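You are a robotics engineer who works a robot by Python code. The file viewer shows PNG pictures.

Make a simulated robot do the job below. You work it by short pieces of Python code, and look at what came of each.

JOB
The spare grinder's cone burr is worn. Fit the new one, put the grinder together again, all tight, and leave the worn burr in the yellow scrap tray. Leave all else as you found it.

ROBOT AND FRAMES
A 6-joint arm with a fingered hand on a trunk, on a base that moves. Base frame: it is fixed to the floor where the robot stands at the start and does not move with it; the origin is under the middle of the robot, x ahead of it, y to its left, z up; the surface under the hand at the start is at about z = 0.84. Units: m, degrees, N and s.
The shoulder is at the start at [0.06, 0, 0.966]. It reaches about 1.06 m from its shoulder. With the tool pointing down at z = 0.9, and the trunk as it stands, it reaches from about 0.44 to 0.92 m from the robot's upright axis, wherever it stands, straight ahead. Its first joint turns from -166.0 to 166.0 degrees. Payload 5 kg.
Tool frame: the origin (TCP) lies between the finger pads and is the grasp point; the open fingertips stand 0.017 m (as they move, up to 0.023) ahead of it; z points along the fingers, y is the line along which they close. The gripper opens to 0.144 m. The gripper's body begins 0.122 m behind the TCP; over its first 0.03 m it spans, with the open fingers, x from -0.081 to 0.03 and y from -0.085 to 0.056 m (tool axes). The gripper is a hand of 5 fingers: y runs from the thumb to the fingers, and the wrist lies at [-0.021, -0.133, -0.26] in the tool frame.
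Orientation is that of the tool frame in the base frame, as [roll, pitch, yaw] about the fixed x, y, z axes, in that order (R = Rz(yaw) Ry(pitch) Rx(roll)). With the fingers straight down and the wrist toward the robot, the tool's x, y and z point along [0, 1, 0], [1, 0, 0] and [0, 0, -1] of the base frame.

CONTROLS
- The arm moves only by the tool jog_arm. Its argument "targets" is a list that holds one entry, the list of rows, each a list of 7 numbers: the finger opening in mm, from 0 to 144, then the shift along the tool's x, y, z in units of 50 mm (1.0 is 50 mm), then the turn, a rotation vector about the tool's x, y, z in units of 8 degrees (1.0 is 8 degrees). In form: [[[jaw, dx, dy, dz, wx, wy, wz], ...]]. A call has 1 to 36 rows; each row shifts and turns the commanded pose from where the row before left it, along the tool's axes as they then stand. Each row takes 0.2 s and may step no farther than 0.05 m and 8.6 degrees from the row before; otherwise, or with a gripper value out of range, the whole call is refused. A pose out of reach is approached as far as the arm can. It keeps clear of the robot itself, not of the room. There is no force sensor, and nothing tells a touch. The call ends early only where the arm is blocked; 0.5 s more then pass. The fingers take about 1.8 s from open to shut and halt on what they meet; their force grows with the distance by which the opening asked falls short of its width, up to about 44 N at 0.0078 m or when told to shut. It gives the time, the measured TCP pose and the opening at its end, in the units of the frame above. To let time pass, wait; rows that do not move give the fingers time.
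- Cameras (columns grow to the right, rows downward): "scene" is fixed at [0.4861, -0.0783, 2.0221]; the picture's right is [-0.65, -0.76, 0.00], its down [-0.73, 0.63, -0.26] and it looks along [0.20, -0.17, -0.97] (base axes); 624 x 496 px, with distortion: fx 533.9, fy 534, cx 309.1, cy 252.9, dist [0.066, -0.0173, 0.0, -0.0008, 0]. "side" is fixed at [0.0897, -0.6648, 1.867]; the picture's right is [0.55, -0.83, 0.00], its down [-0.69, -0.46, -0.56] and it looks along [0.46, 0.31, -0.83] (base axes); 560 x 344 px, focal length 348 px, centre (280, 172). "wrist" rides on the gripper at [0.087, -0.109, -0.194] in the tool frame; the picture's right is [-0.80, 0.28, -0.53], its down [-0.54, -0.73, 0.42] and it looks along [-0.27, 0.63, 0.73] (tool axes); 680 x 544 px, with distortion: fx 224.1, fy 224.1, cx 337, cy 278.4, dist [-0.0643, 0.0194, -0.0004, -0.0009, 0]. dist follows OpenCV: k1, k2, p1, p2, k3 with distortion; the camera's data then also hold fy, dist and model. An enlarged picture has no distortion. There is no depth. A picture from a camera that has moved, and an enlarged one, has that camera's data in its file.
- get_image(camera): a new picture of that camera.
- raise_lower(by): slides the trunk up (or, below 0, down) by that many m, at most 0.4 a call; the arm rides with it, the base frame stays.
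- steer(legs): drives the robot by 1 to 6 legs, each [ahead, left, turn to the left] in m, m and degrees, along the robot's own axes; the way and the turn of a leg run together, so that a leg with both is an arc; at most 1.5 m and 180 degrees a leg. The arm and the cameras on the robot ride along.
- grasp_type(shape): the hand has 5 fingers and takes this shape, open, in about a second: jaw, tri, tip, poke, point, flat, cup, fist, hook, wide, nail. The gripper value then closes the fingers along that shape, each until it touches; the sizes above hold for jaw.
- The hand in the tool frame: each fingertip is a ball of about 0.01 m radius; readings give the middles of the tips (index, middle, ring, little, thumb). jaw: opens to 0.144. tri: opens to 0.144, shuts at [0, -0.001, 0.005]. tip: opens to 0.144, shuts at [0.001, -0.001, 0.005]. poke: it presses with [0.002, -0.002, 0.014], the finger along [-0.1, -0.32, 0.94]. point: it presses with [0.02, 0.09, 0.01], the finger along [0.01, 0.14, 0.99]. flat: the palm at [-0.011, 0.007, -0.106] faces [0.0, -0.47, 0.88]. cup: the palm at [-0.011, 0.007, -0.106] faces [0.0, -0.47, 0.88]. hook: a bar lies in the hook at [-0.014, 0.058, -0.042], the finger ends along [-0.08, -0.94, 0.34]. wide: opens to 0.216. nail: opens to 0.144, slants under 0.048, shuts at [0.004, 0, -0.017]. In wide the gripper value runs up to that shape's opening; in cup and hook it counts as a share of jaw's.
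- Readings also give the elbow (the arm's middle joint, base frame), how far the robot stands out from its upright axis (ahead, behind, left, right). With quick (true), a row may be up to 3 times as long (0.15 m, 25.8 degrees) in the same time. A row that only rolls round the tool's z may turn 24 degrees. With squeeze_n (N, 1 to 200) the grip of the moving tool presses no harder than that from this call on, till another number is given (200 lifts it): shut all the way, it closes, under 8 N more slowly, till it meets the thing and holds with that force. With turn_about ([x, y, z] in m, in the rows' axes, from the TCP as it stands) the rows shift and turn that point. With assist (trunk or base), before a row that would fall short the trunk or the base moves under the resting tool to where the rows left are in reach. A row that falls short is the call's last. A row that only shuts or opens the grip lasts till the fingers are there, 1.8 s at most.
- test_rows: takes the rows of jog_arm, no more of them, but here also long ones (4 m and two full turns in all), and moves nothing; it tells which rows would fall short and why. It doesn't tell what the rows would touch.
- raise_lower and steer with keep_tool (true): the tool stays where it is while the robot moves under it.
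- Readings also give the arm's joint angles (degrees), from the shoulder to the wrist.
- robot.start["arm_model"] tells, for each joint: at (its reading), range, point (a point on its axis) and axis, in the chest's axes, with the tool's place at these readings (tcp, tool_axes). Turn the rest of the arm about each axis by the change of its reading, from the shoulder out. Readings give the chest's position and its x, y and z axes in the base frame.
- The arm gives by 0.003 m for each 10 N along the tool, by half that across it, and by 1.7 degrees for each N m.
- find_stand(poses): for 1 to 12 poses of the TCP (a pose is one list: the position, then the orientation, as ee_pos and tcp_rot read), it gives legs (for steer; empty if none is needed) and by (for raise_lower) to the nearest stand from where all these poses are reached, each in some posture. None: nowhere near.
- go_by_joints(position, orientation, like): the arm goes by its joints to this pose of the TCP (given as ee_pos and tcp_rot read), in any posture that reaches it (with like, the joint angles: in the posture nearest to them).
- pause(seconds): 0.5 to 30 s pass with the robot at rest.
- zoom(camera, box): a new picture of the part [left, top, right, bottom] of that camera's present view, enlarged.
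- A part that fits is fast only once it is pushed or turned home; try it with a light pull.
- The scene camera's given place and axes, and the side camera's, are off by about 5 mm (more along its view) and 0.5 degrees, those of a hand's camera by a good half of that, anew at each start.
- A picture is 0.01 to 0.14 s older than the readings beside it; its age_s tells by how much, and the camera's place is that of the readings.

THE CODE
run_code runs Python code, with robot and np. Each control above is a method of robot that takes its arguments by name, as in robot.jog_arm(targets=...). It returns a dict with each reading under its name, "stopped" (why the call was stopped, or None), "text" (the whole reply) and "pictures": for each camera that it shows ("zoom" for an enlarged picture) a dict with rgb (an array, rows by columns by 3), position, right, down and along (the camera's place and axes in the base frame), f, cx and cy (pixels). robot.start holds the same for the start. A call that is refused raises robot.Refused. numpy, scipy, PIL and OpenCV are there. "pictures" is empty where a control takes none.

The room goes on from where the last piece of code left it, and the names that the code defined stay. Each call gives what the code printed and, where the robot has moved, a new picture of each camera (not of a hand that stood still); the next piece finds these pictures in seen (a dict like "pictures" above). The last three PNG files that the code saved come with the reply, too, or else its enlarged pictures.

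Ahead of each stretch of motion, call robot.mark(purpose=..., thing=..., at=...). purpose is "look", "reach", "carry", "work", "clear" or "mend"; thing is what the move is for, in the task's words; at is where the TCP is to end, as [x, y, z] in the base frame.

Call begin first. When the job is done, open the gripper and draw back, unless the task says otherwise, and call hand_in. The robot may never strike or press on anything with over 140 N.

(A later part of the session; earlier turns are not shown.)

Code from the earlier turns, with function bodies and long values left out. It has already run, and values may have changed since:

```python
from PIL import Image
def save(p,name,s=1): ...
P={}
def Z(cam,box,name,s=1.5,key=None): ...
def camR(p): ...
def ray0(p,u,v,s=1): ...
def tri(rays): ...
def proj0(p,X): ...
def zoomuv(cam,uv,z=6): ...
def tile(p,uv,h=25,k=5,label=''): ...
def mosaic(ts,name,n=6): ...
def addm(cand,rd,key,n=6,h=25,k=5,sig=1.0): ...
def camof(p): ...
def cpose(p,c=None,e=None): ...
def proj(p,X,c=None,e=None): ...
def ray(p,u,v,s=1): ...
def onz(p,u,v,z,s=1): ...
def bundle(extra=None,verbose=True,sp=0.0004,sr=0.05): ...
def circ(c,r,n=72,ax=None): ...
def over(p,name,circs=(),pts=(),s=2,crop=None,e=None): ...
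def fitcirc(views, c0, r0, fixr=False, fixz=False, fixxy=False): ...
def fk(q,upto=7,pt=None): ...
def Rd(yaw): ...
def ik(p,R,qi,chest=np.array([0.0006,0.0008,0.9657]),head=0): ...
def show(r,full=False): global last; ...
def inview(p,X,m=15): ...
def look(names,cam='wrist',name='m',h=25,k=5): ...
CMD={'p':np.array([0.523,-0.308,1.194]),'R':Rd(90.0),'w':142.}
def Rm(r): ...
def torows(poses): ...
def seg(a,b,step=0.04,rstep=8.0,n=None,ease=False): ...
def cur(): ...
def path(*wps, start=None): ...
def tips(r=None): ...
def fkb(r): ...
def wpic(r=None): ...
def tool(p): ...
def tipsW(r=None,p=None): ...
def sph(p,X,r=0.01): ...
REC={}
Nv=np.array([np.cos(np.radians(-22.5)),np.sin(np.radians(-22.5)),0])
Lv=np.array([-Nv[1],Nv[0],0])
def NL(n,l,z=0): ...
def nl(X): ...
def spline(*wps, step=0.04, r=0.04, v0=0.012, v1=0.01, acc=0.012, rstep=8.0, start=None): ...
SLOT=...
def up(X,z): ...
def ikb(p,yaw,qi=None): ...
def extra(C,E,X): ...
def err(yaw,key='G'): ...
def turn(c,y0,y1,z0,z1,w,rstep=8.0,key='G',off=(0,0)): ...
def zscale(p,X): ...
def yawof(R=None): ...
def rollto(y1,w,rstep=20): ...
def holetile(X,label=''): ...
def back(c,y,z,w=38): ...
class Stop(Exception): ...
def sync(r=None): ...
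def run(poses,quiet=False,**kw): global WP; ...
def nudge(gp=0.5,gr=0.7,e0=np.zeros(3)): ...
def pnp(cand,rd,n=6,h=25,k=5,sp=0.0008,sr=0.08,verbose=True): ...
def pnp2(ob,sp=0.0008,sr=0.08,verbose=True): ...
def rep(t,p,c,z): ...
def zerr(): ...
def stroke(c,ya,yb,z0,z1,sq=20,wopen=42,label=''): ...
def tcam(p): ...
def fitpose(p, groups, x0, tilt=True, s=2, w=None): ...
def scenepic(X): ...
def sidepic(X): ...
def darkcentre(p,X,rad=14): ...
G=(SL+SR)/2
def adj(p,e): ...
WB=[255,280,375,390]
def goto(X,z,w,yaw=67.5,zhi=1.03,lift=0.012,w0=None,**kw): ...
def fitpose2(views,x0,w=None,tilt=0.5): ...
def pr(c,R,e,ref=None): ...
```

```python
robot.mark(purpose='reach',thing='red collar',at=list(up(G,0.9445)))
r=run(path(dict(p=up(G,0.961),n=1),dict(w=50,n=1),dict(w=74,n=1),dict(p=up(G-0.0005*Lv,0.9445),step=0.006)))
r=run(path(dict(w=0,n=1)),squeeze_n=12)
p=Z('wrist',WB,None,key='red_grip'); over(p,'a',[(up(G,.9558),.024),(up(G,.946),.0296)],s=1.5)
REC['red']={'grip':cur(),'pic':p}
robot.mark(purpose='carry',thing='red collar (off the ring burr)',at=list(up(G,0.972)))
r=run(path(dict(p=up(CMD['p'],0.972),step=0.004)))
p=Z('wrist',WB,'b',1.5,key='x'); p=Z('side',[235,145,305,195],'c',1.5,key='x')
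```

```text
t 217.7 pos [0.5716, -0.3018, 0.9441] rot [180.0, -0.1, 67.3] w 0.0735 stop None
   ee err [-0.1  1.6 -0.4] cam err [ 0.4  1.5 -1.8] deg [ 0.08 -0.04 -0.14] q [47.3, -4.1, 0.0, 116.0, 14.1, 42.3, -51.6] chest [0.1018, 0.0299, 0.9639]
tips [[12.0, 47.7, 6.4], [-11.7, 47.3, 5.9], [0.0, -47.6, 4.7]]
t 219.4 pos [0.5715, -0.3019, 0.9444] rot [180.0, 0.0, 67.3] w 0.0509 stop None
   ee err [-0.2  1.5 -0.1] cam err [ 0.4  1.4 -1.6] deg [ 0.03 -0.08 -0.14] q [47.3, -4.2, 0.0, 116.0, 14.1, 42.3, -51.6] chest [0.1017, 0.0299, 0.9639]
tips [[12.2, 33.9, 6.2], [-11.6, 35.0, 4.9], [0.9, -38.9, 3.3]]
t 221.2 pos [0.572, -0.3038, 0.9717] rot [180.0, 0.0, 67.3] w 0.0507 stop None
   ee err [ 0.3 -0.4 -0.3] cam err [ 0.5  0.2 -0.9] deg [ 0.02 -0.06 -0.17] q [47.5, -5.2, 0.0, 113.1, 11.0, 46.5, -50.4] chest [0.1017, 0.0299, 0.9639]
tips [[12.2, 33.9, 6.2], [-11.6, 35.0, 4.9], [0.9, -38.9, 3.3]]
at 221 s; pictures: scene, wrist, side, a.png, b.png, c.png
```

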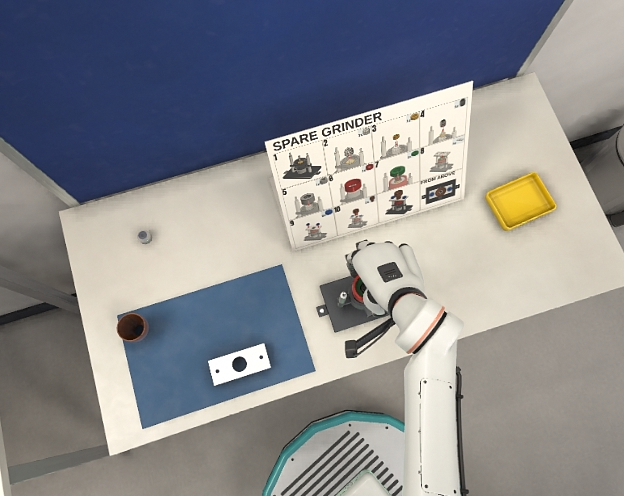

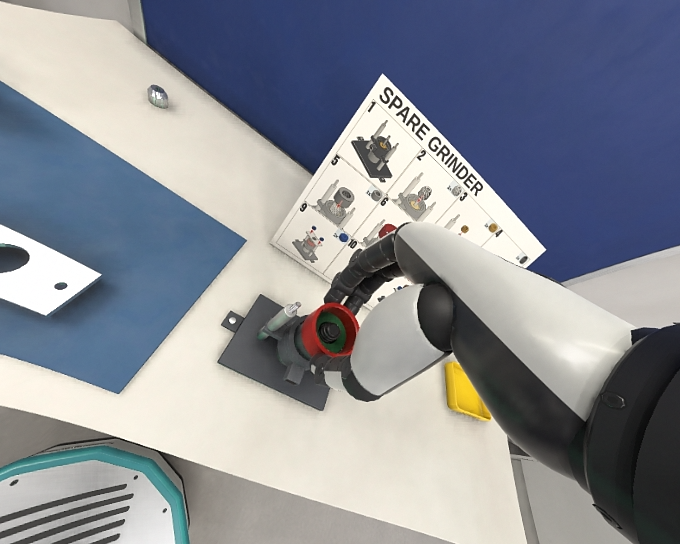

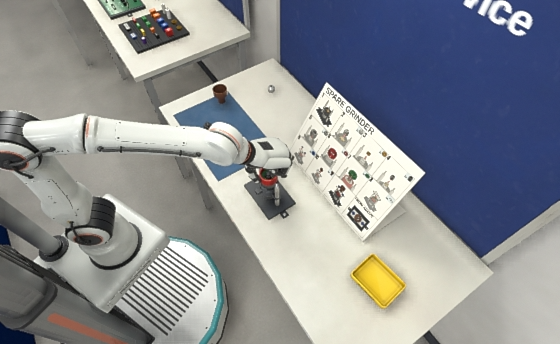

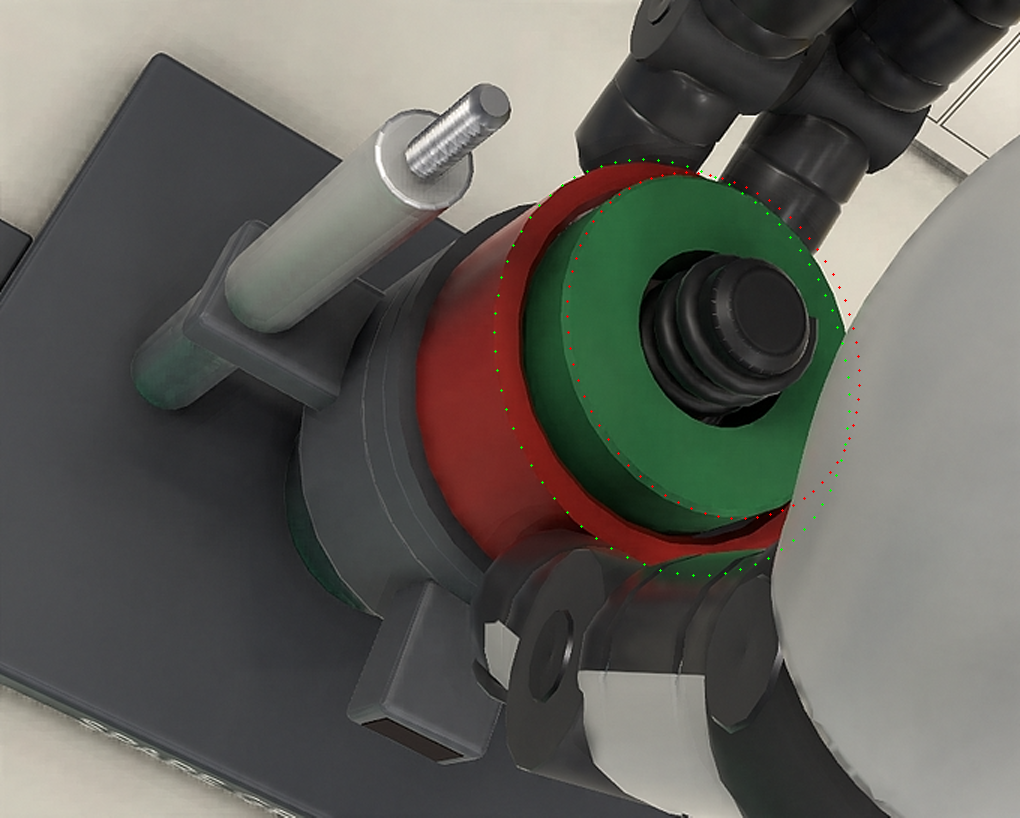

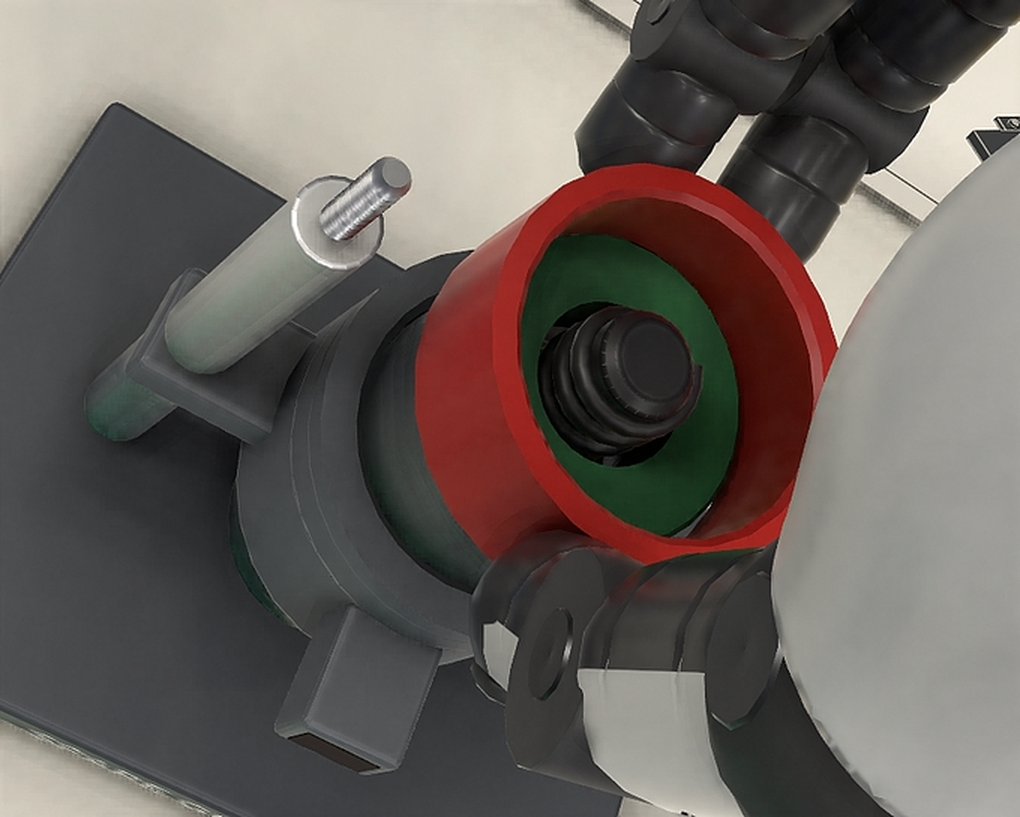

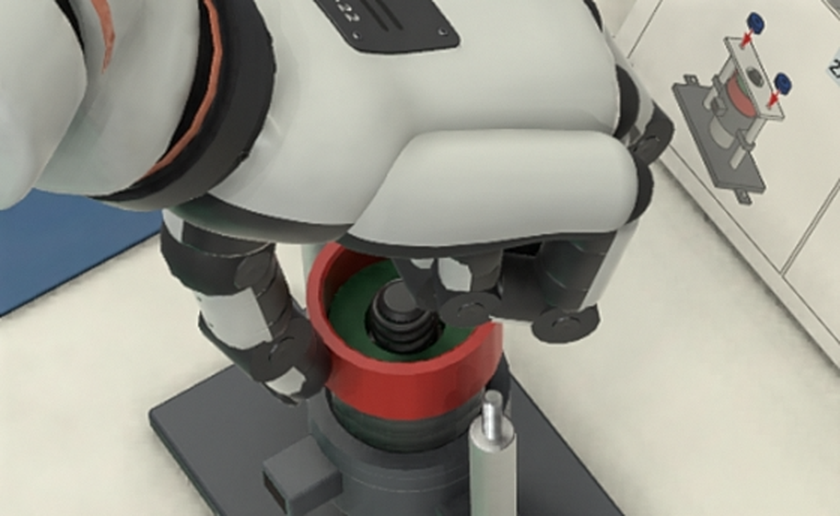

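```python
S=SLOT['red']
robot.mark(purpose='carry',thing='red collar (to the mat)',at=list(up(S,0.862)))
ps=path(dict(p=up(CMD['p'],0.984),step=0.006))
ps+=spline((up(CMD['p'],1.045),),(up(S,0.99),),(up(S,0.872),),start=ps[-1],r=0.035)
ps+=path(dict(p=up(S,0.8612),step=0.004),start=ps[-1])
r=run(ps)
p=Z('wrist',WB,None,key='x'); i1=over(p,None,s=1)
p=Z('scene',[310,250,414,340],'b',2,key='s4')
p=Z('side',[235,150,305,200],'c',2,key='d4'); Image.fromarray(i1).save('a.png')
```

```text
t 225.0 pos [0.7376, -0.0723, 0.8636] rot [179.9, -0.2, 67.9] w 0.05 stop None
   ee err [-0.6  0.8  2.4] cam err [-0.   2.3  1.7] deg [-0.11 -0.04  0.25] q [9.2, 7.0, 0.0, 115.6, -27.5, 26.0, 23.4] chest [0.104, 0.0299, 0.9656]
tips [[12.0, 33.3, 4.6], [-11.7, 34.0, 5.3], [0.5, -38.2, 3.0]]
at 225 s; pictures: scene, wrist, side, b.png, c.png, a.png
```

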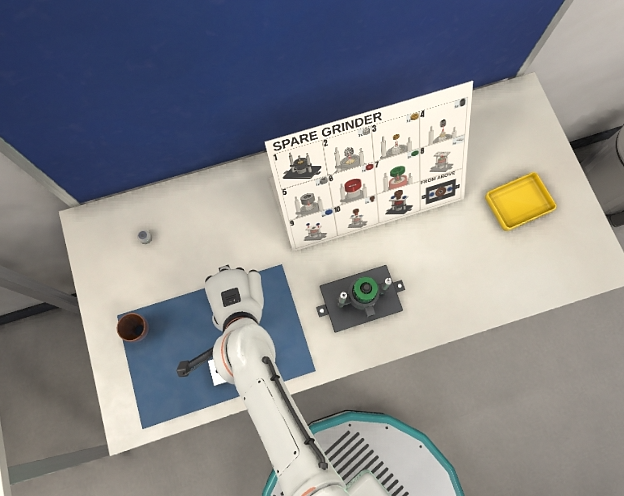

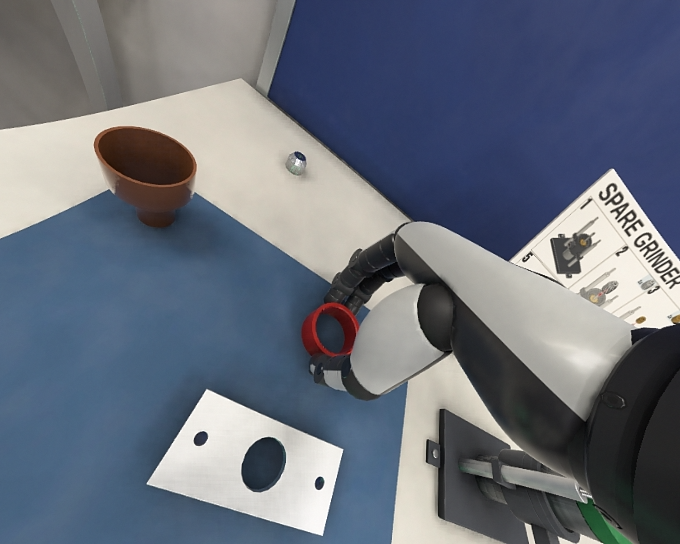

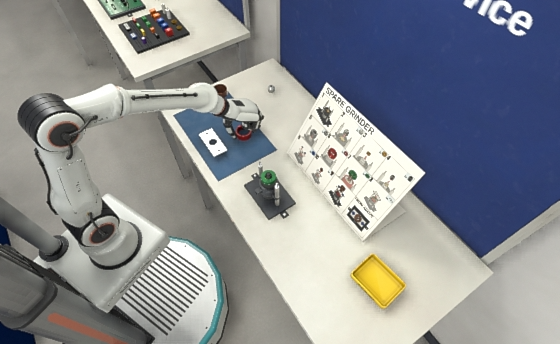

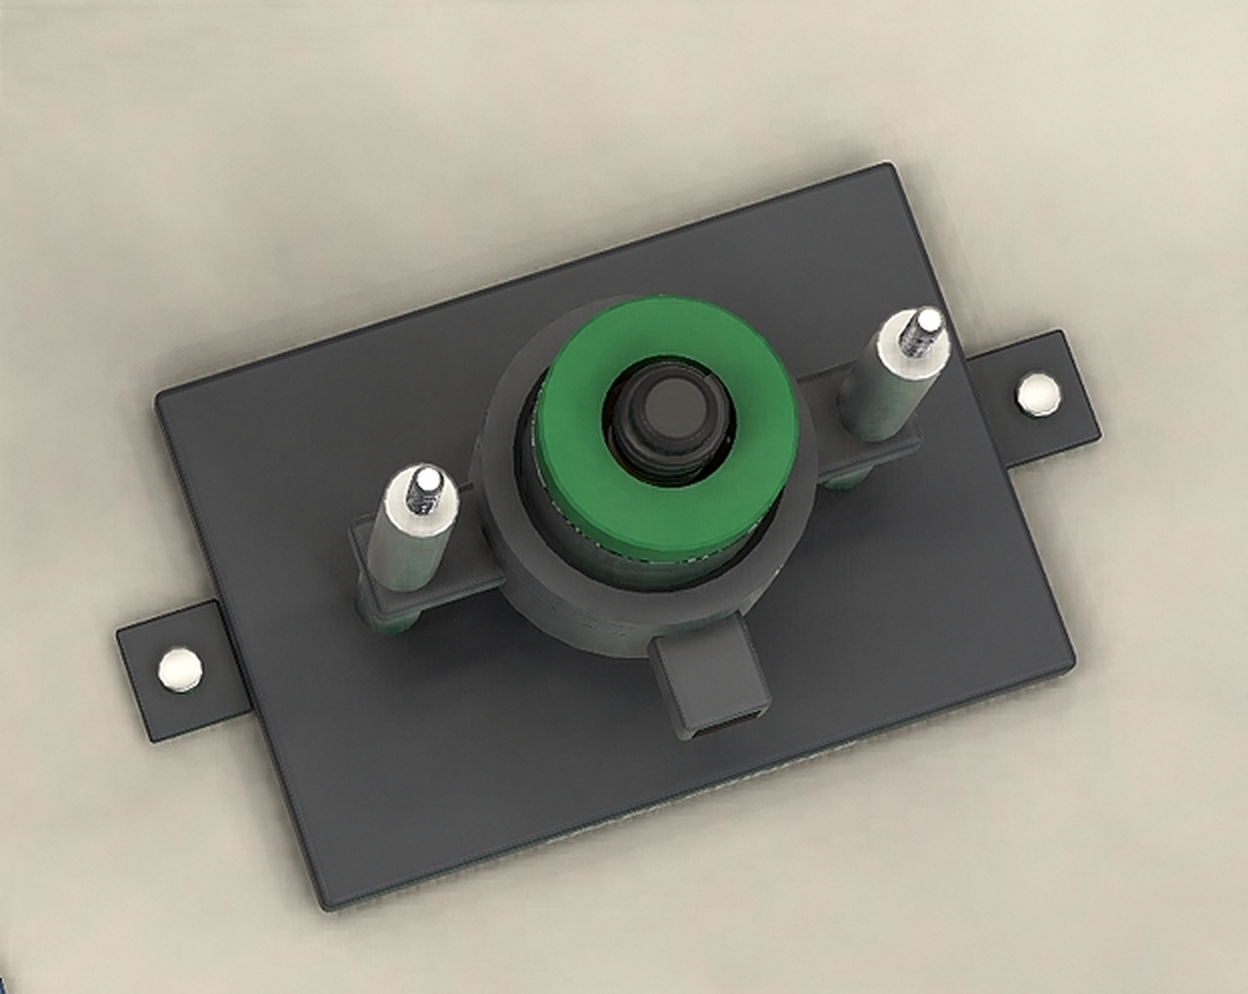

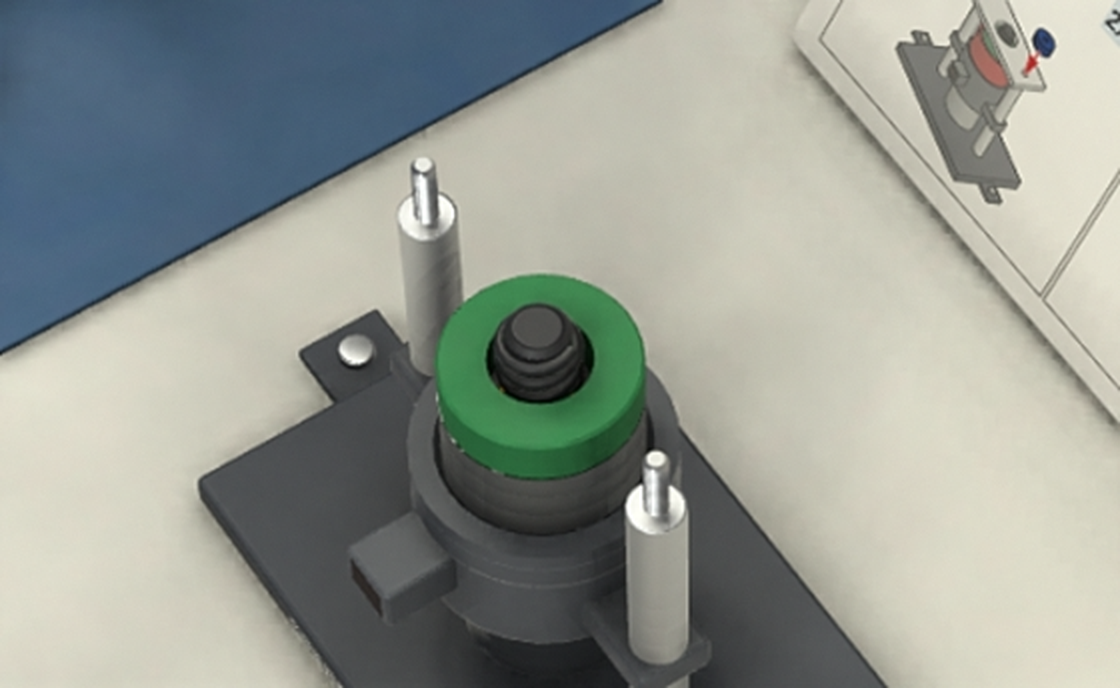

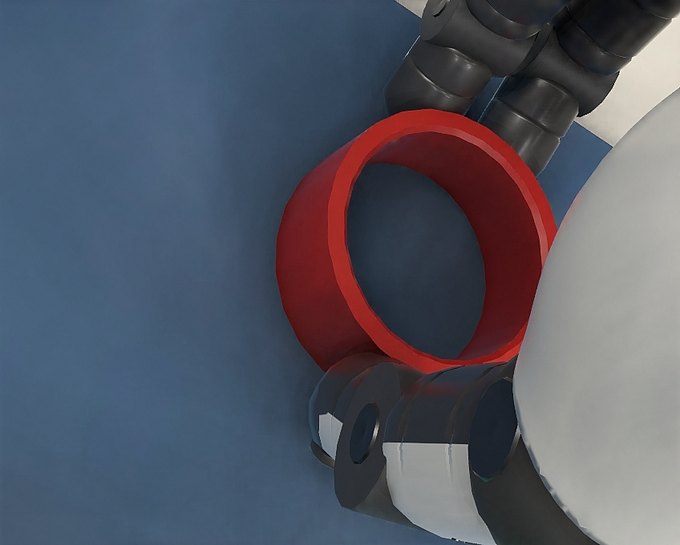

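```python
p=Z('wrist',[520,450,640,544],'c',1.5,key='low')
robot.mark(purpose='clear',thing='red collar',at=list(up(SLOT['red'],0.9)))
r=run(path(dict(w=58,n=1),dict(w=74,n=1))); REC['red'].update(put=cur())
robot.mark(purpose='reach',thing='green ring',at=list(up(G,0.9585)))
r=goto(G,0.975,62)
r=run(path(dict(p=up(G-0.0005*Lv,0.9585),w=60,step=0.006)))
r=run(path(dict(w=0,n=1)),squeeze_n=9)
p=Z('wrist',WB,None,key='green_grip'); REC['green']={'grip':cur(),'pic':p}
robot.mark(purpose='carry',thing='green ring (off the ring burr)',at=list(up(G,0.99)))
r=run(path(dict(p=up(CMD['p'],0.99),step=0.006)))
p=Z('wrist',WB,'a',1.5,key='x'); p=Z('side',[235,145,305,195],'b',1.5,key='x')
```

```text
t 227.3 pos [0.7374, -0.0723, 0.8614] rot [179.9, -0.1, 67.9] w 0.0739 stop None
   ee err [-0.8  0.8  0.2] cam err [ 0.1  1.1 -0.8] deg [-0.11  0.02  0.34] q [9.2, 7.1, 0.0, 115.8, -27.7, 25.7, 23.8] chest [0.1044, 0.0298, 0.9655]
tips [[12.9, 46.9, 5.6], [-11.5, 47.0, 5.2], [-0.3, -49.2, 5.0]]
t 230.9 pos [0.5711, -0.3037, 0.9749] rot [179.9, -0.1, 67.9] w 0.0618 stop None
   ee err [-0.8 -0.7 -0.1] cam err [ 0.7 -1.5 -0.8] deg [-0.08 -0.1   0.27] q [47.6, -5.0, 0.0, 112.5, 10.8, 47.3, -51.0] chest [0.1033, 0.0294, 0.966]
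tips [[13.5, 40.4, 6.9], [-11.9, 40.7, 4.9], [-0.1, -42.5, 5.1]]
t 231.9 pos [0.5715, -0.3043, 0.9583] rot [179.9, -0.1, 67.9] w 0.0613 stop None
   ee err [-0.2 -0.9 -0.2] cam err [ 0.8 -0.6  0.1] deg [ 0.   -0.02  0.25] q [47.7, -4.5, 0.0, 114.3, 12.7, 44.8, -51.9] chest [0.1033, 0.0294, 0.966]
tips [[13.5, 40.4, 6.9], [-11.9, 40.7, 4.9], [-0.1, -42.5, 5.1]]
t 233.2 pos [0.5714, -0.3042, 0.9585] rot [179.9, -0.1, 67.9] w 0.0407 stop None
   ee err [-0.3 -0.8  0. ] cam err [ 0.8 -0.4  0.3] deg [-0.   -0.02  0.26] q [47.6, -4.5, 0.0, 114.3, 12.7, 44.8, -51.8] chest [0.1033, 0.0294, 0.966]
tips [[12.3, 29.3, 6.3], [-11.3, 30.2, 5.7], [0.2, -33.4, 4.0]]
t 235.1 pos [0.5719, -0.3054, 0.9904] rot [179.9, -0.1, 67.9] w 0.0398 stop None
   ee err [ 0.2 -2.   0.4] cam err [ 0.5 -2.1 -0.3] deg [-0.16 -0.01  0.24] q [47.7, -5.5, 0.0, 110.9, 9.4, 49.5, -50.5] chest [0.1033, 0.0294, 0.966]
tips [[12.8, 29.4, 5.9], [-13.5, 29.0, 5.8], [0.2, -31.5, 4.2]]
at 235 s; pictures: scene, wrist, side, c.png, a.png, b.png
```

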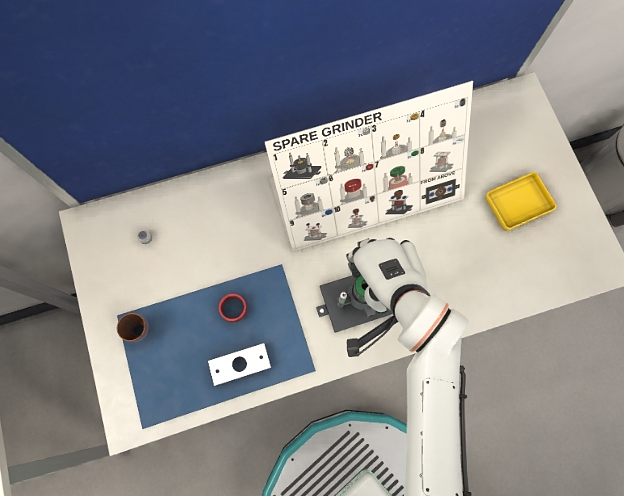

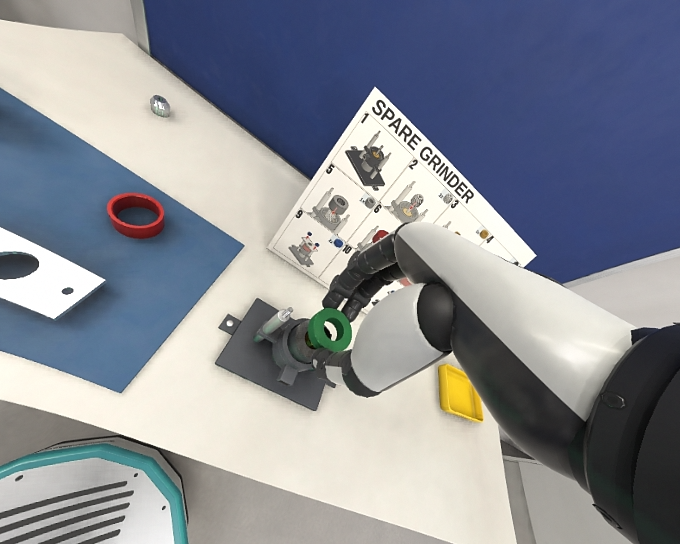

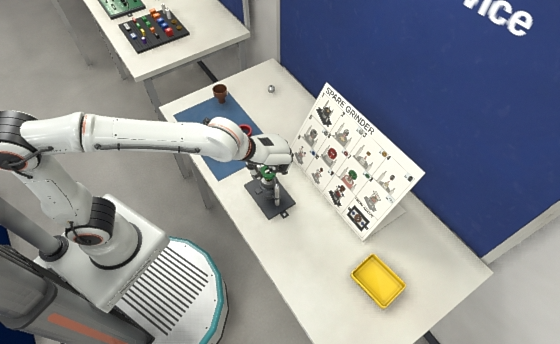

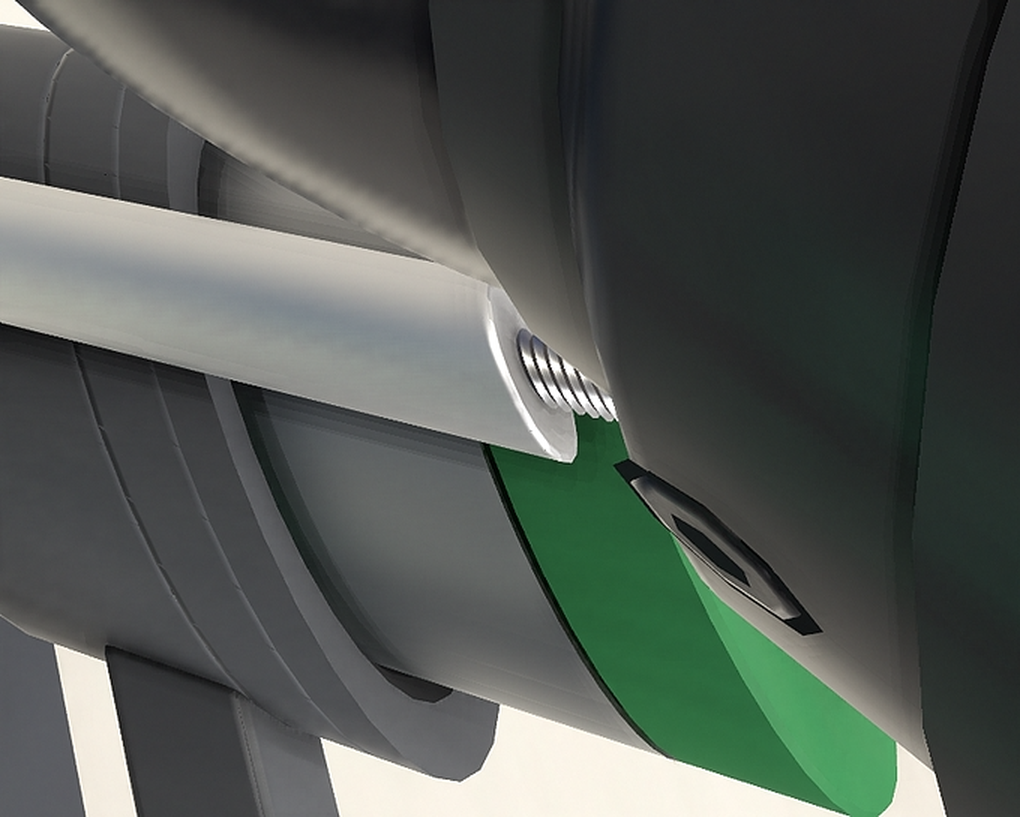

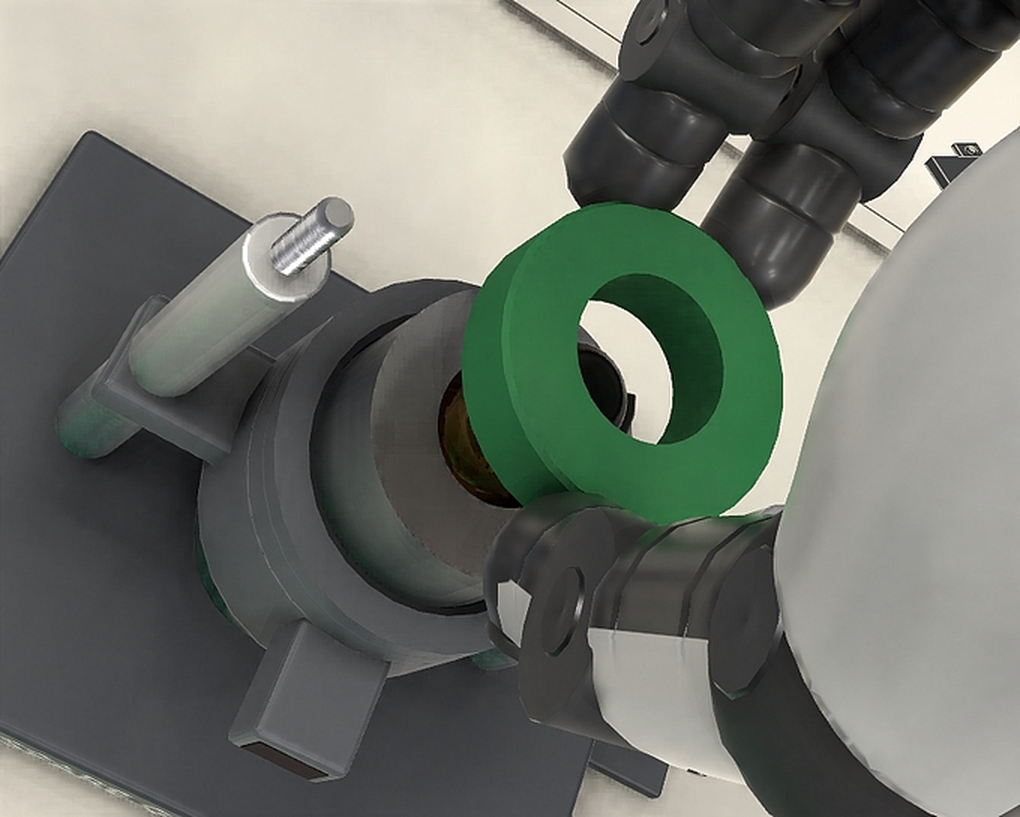

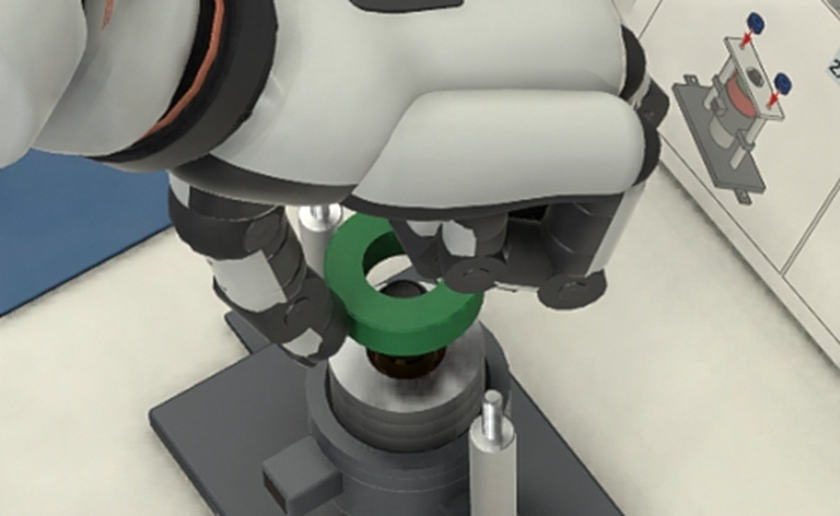

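```python
def carry(S,z,zhi=1.045,pre=0.010,r_=0.035,yaw=None):
    ps=spline((up(CMD['p'],zhi),),(up(S,min(zhi,0.99)),yaw),(up(S,z+pre),yaw),r=r_)
    ps+=path(dict(p=up(S,z),step=0.004),start=ps[-1]); return run(ps)
S=SLOT['green']
robot.mark(purpose='carry',thing='green ring (to the mat)',at=list(up(S,0.8605)))
r=carry(S,0.8605)
p=Z('wrist',WB,None,key='x'); i1=over(p,None,s=1)
robot.mark(purpose='clear',thing='green ring',at=list(up(S,0.9)))
r=run(path(dict(w=46,n=1),dict(w=62,n=1))); REC['green'].update(put=cur())
p=Z('wrist',WB,None,key='green_mat'); mosaic([i1,over(p,None,s=1)],'a.png',2)
p=Z('scene',[310,250,414,340],'b',2,key='s5')
p=Z('side',[235,150,305,200],'c',2,key='d5')
```

```text
t 238.9 pos [0.7732, 0.0102, 0.86] rot [-180.0, -0.1, 67.9] w 0.0398 stop None
   ee err [ 0.5  0.1 -0.5] cam err [ 0.3  1.5 -0.7] deg [0.04 0.1  0.27] q [-1.3, 11.5, 0.0, 110.3, -39.8, 31.5, 40.1] chest [0.1037, 0.0294, 0.9657]
tips [[12.8, 29.4, 5.9], [-13.5, 29.0, 5.8], [0.2, -31.5, 4.2]]
t 240.6 pos [0.7733, 0.0101, 0.8603] rot [-180.0, -0.1, 67.9] w 0.0614 stop None
   ee err [ 0.6  0.  -0.2] cam err [ 0.3  1.5 -0.4] deg [0.03 0.09 0.29] q [-1.2, 11.5, 0.0, 110.3, -39.8, 31.5, 40.1] chest [0.1037, 0.0294, 0.9658]
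tips [[12.5, 41.0, 5.7], [-12.8, 41.0, 6.0], [-0.7, -42.8, 4.0]]
at 241 s; pictures: scene, wrist, side, a.png, b.png, c.png
```

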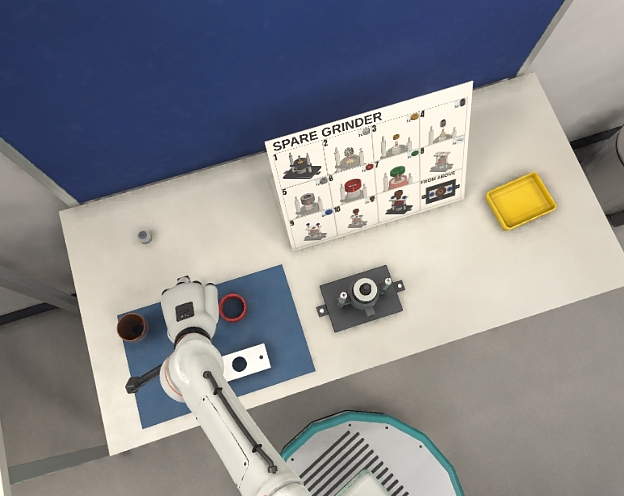

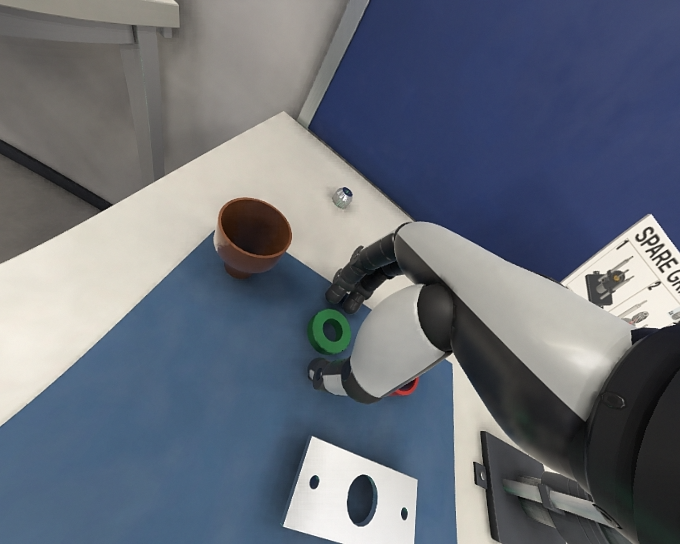

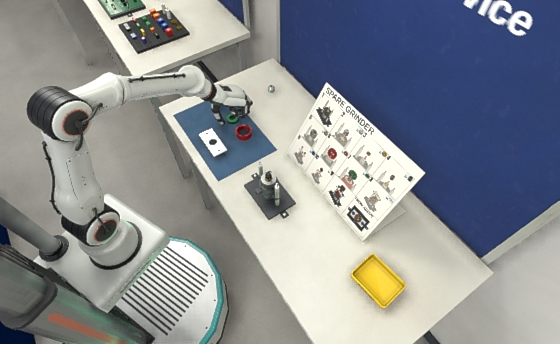

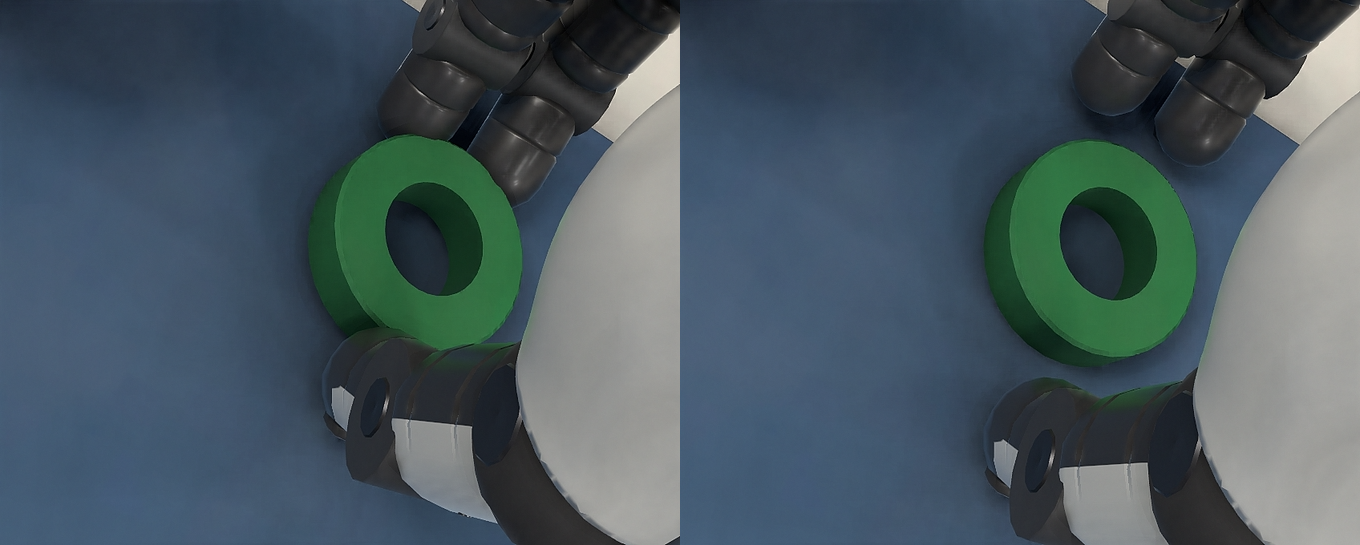

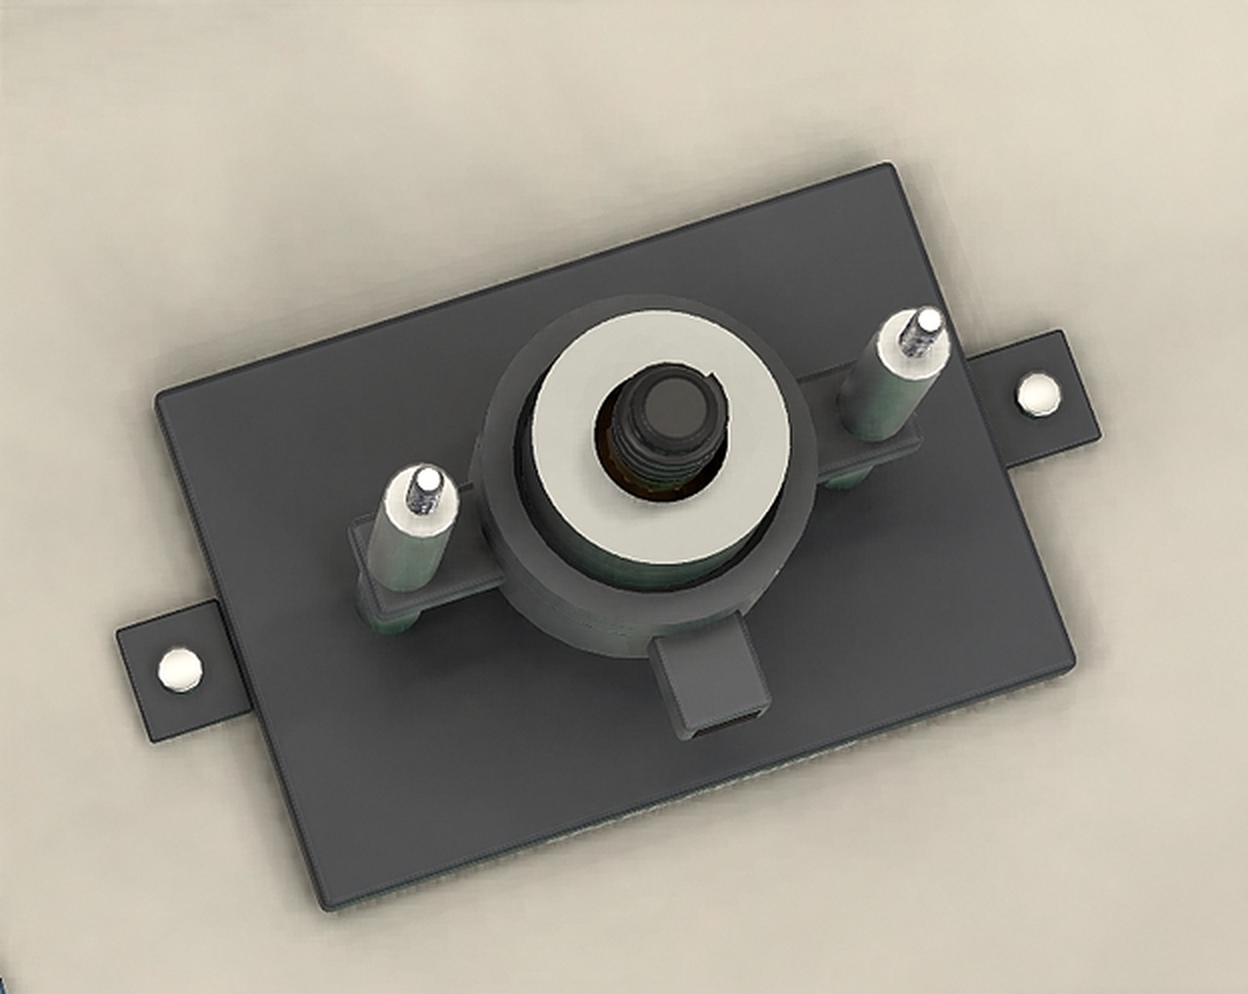

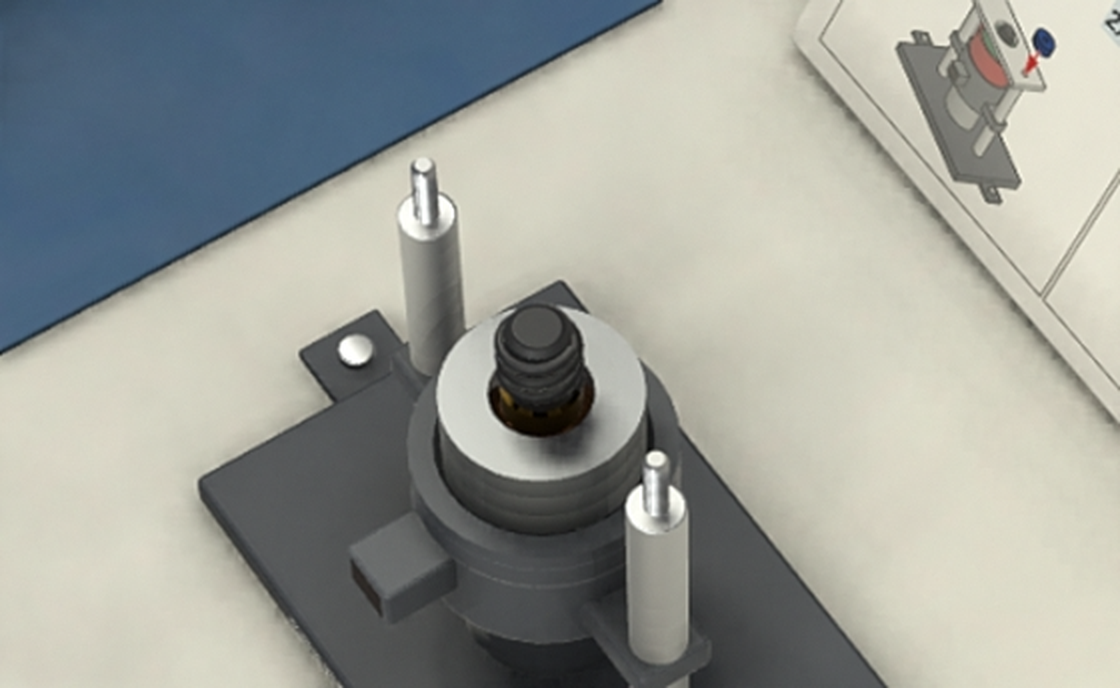

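```python
s5,d5=P['s5'],P['d5']
print('ring out',fitcirc([(s5,[(660,310),(790,435),(662,563),(532,437)],2),(d5,[(438,392),(646,390),(542,480)],2)],[G[0],G[1],.942],.024))
print('ring in',fitcirc([(s5,[(595,437),(662,502),(610,478),(712,478)],2),(d5,[(489,392),(594,392),(542,435)],2)],[G[0],G[1],.942],.012))
print('hous in',fitcirc([(s5,[(514,455),(655,592),(560,557),(750,557)],2),(d5,[(433,445),(543,535),(654,440)],2)],[G[0],G[1],.922],.026))
print('hous out',fitcirc([(s5,[(650,293),(817,460),(481,455),(640,623)],2),(d5,[(409,440),(679,435),(543,558)],2)],[G[0],G[1],.922],.032))
robot.mark(purpose='reach',thing='ring burr',at=list(up(G,0.943)))
r=goto(G,0.972,64)
r=run(path(dict(p=up(G+0.0005*Lv,0.9432),w=62,step=0.008)))
r=run(path(dict(w=0,n=1)),squeeze_n=18)
p=Z('wrist',WB,'a',1.5,key='ring_grip'); REC['ring']={'grip':cur(),'pic':p}
robot.mark(purpose='carry',thing='ring burr (out of the housing)',at=list(up(G,0.96)))
r=run(path(dict(p=up(CMD['p'],0.958),step=0.003)))
p=Z('wrist',WB,'b',1.5,key='x'); p=Z('side',[235,145,305,195],'c',1.5,key='x')
```

```text
ring out (array([ 0.572 , -0.3031,  0.9421]), np.float64(0.023984210309252033), np.float64(0.06861077577805658))
ring in (array([ 0.572 , -0.3028,  0.9422]), np.float64(0.012177489094193953), np.float64(0.21966285555381077))
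hous in (array([ 0.5717, -0.3031,  0.9217]), np.float64(0.025922962314574544), np.float64(0.2892842858325355))
hous out (array([ 0.5721, -0.303 ,  0.9206]), np.float64(0.03179991338374721), np.float64(0.3332366307607776))
t 244.5 pos [0.5705, -0.3039, 0.971] rot [179.9, -0.2, 67.9] w 0.0619 stop None
   ee err [-1.4 -0.9 -1. ] cam err [-1.5 -0.5 -1.3] deg [0.01 0.06 0.35] q [47.7, -5.1, 0.0, 113.2, 11.4, 46.7, -51.4] chest [0.1025, 0.0304, 0.9655]
tips [[11.7, 42.1, 5.6], [-12.8, 41.0, 6.0], [-0.7, -42.8, 4.0]]
t 245.8 pos [0.5724, -0.3021, 0.9438] rot [-180.0, -0.1, 67.9] w 0.0619 stop None
   ee err [0.3 0.4 0.6] cam err [ 0.  -1.1  0.4] deg [-0.05 -0.09  0.19] q [47.6, -3.9, 0.0, 116.0, 14.6, 42.4, -52.6] chest [0.1025, 0.0304, 0.9655]
tips [[11.7, 42.1, 5.6], [-12.8, 41.0, 6.0], [-0.7, -42.8, 4.0]]
t 247.5 pos [0.5724, -0.302, 0.9435] rot [179.9, -0.1, 67.9] w 0.0406 stop None
   ee err [0.3 0.5 0.3] cam err [ 0.1 -1.   0.2] deg [-0.06 -0.13  0.19] q [47.6, -4.0, 0.0, 116.0, 14.7, 42.3, -52.7] chest [0.1026, 0.0303, 0.9654]
tips [[12.4, 29.8, 6.2], [-11.6, 28.6, 4.9], [0.0, -30.8, 3.7]]
t 249.0 pos [0.5718, -0.3027, 0.9575] rot [179.9, -0.1, 67.9] w 0.0392 stop None
   ee err [-0.3 -0.2 -0.5] cam err [-0.5 -1.5 -0.5] deg [-0.16 -0.01  0.27] q [47.5, -4.6, 0.0, 114.5, 12.8, 44.6, -51.7] chest [0.1026, 0.0303, 0.9654]
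tips [[13.0, 29.3, 5.3], [-11.6, 28.6, 4.9], [0.8, -31.7, 3.7]]
at 249 s; pictures: scene, wrist, side, a.png, b.png, c.png
```

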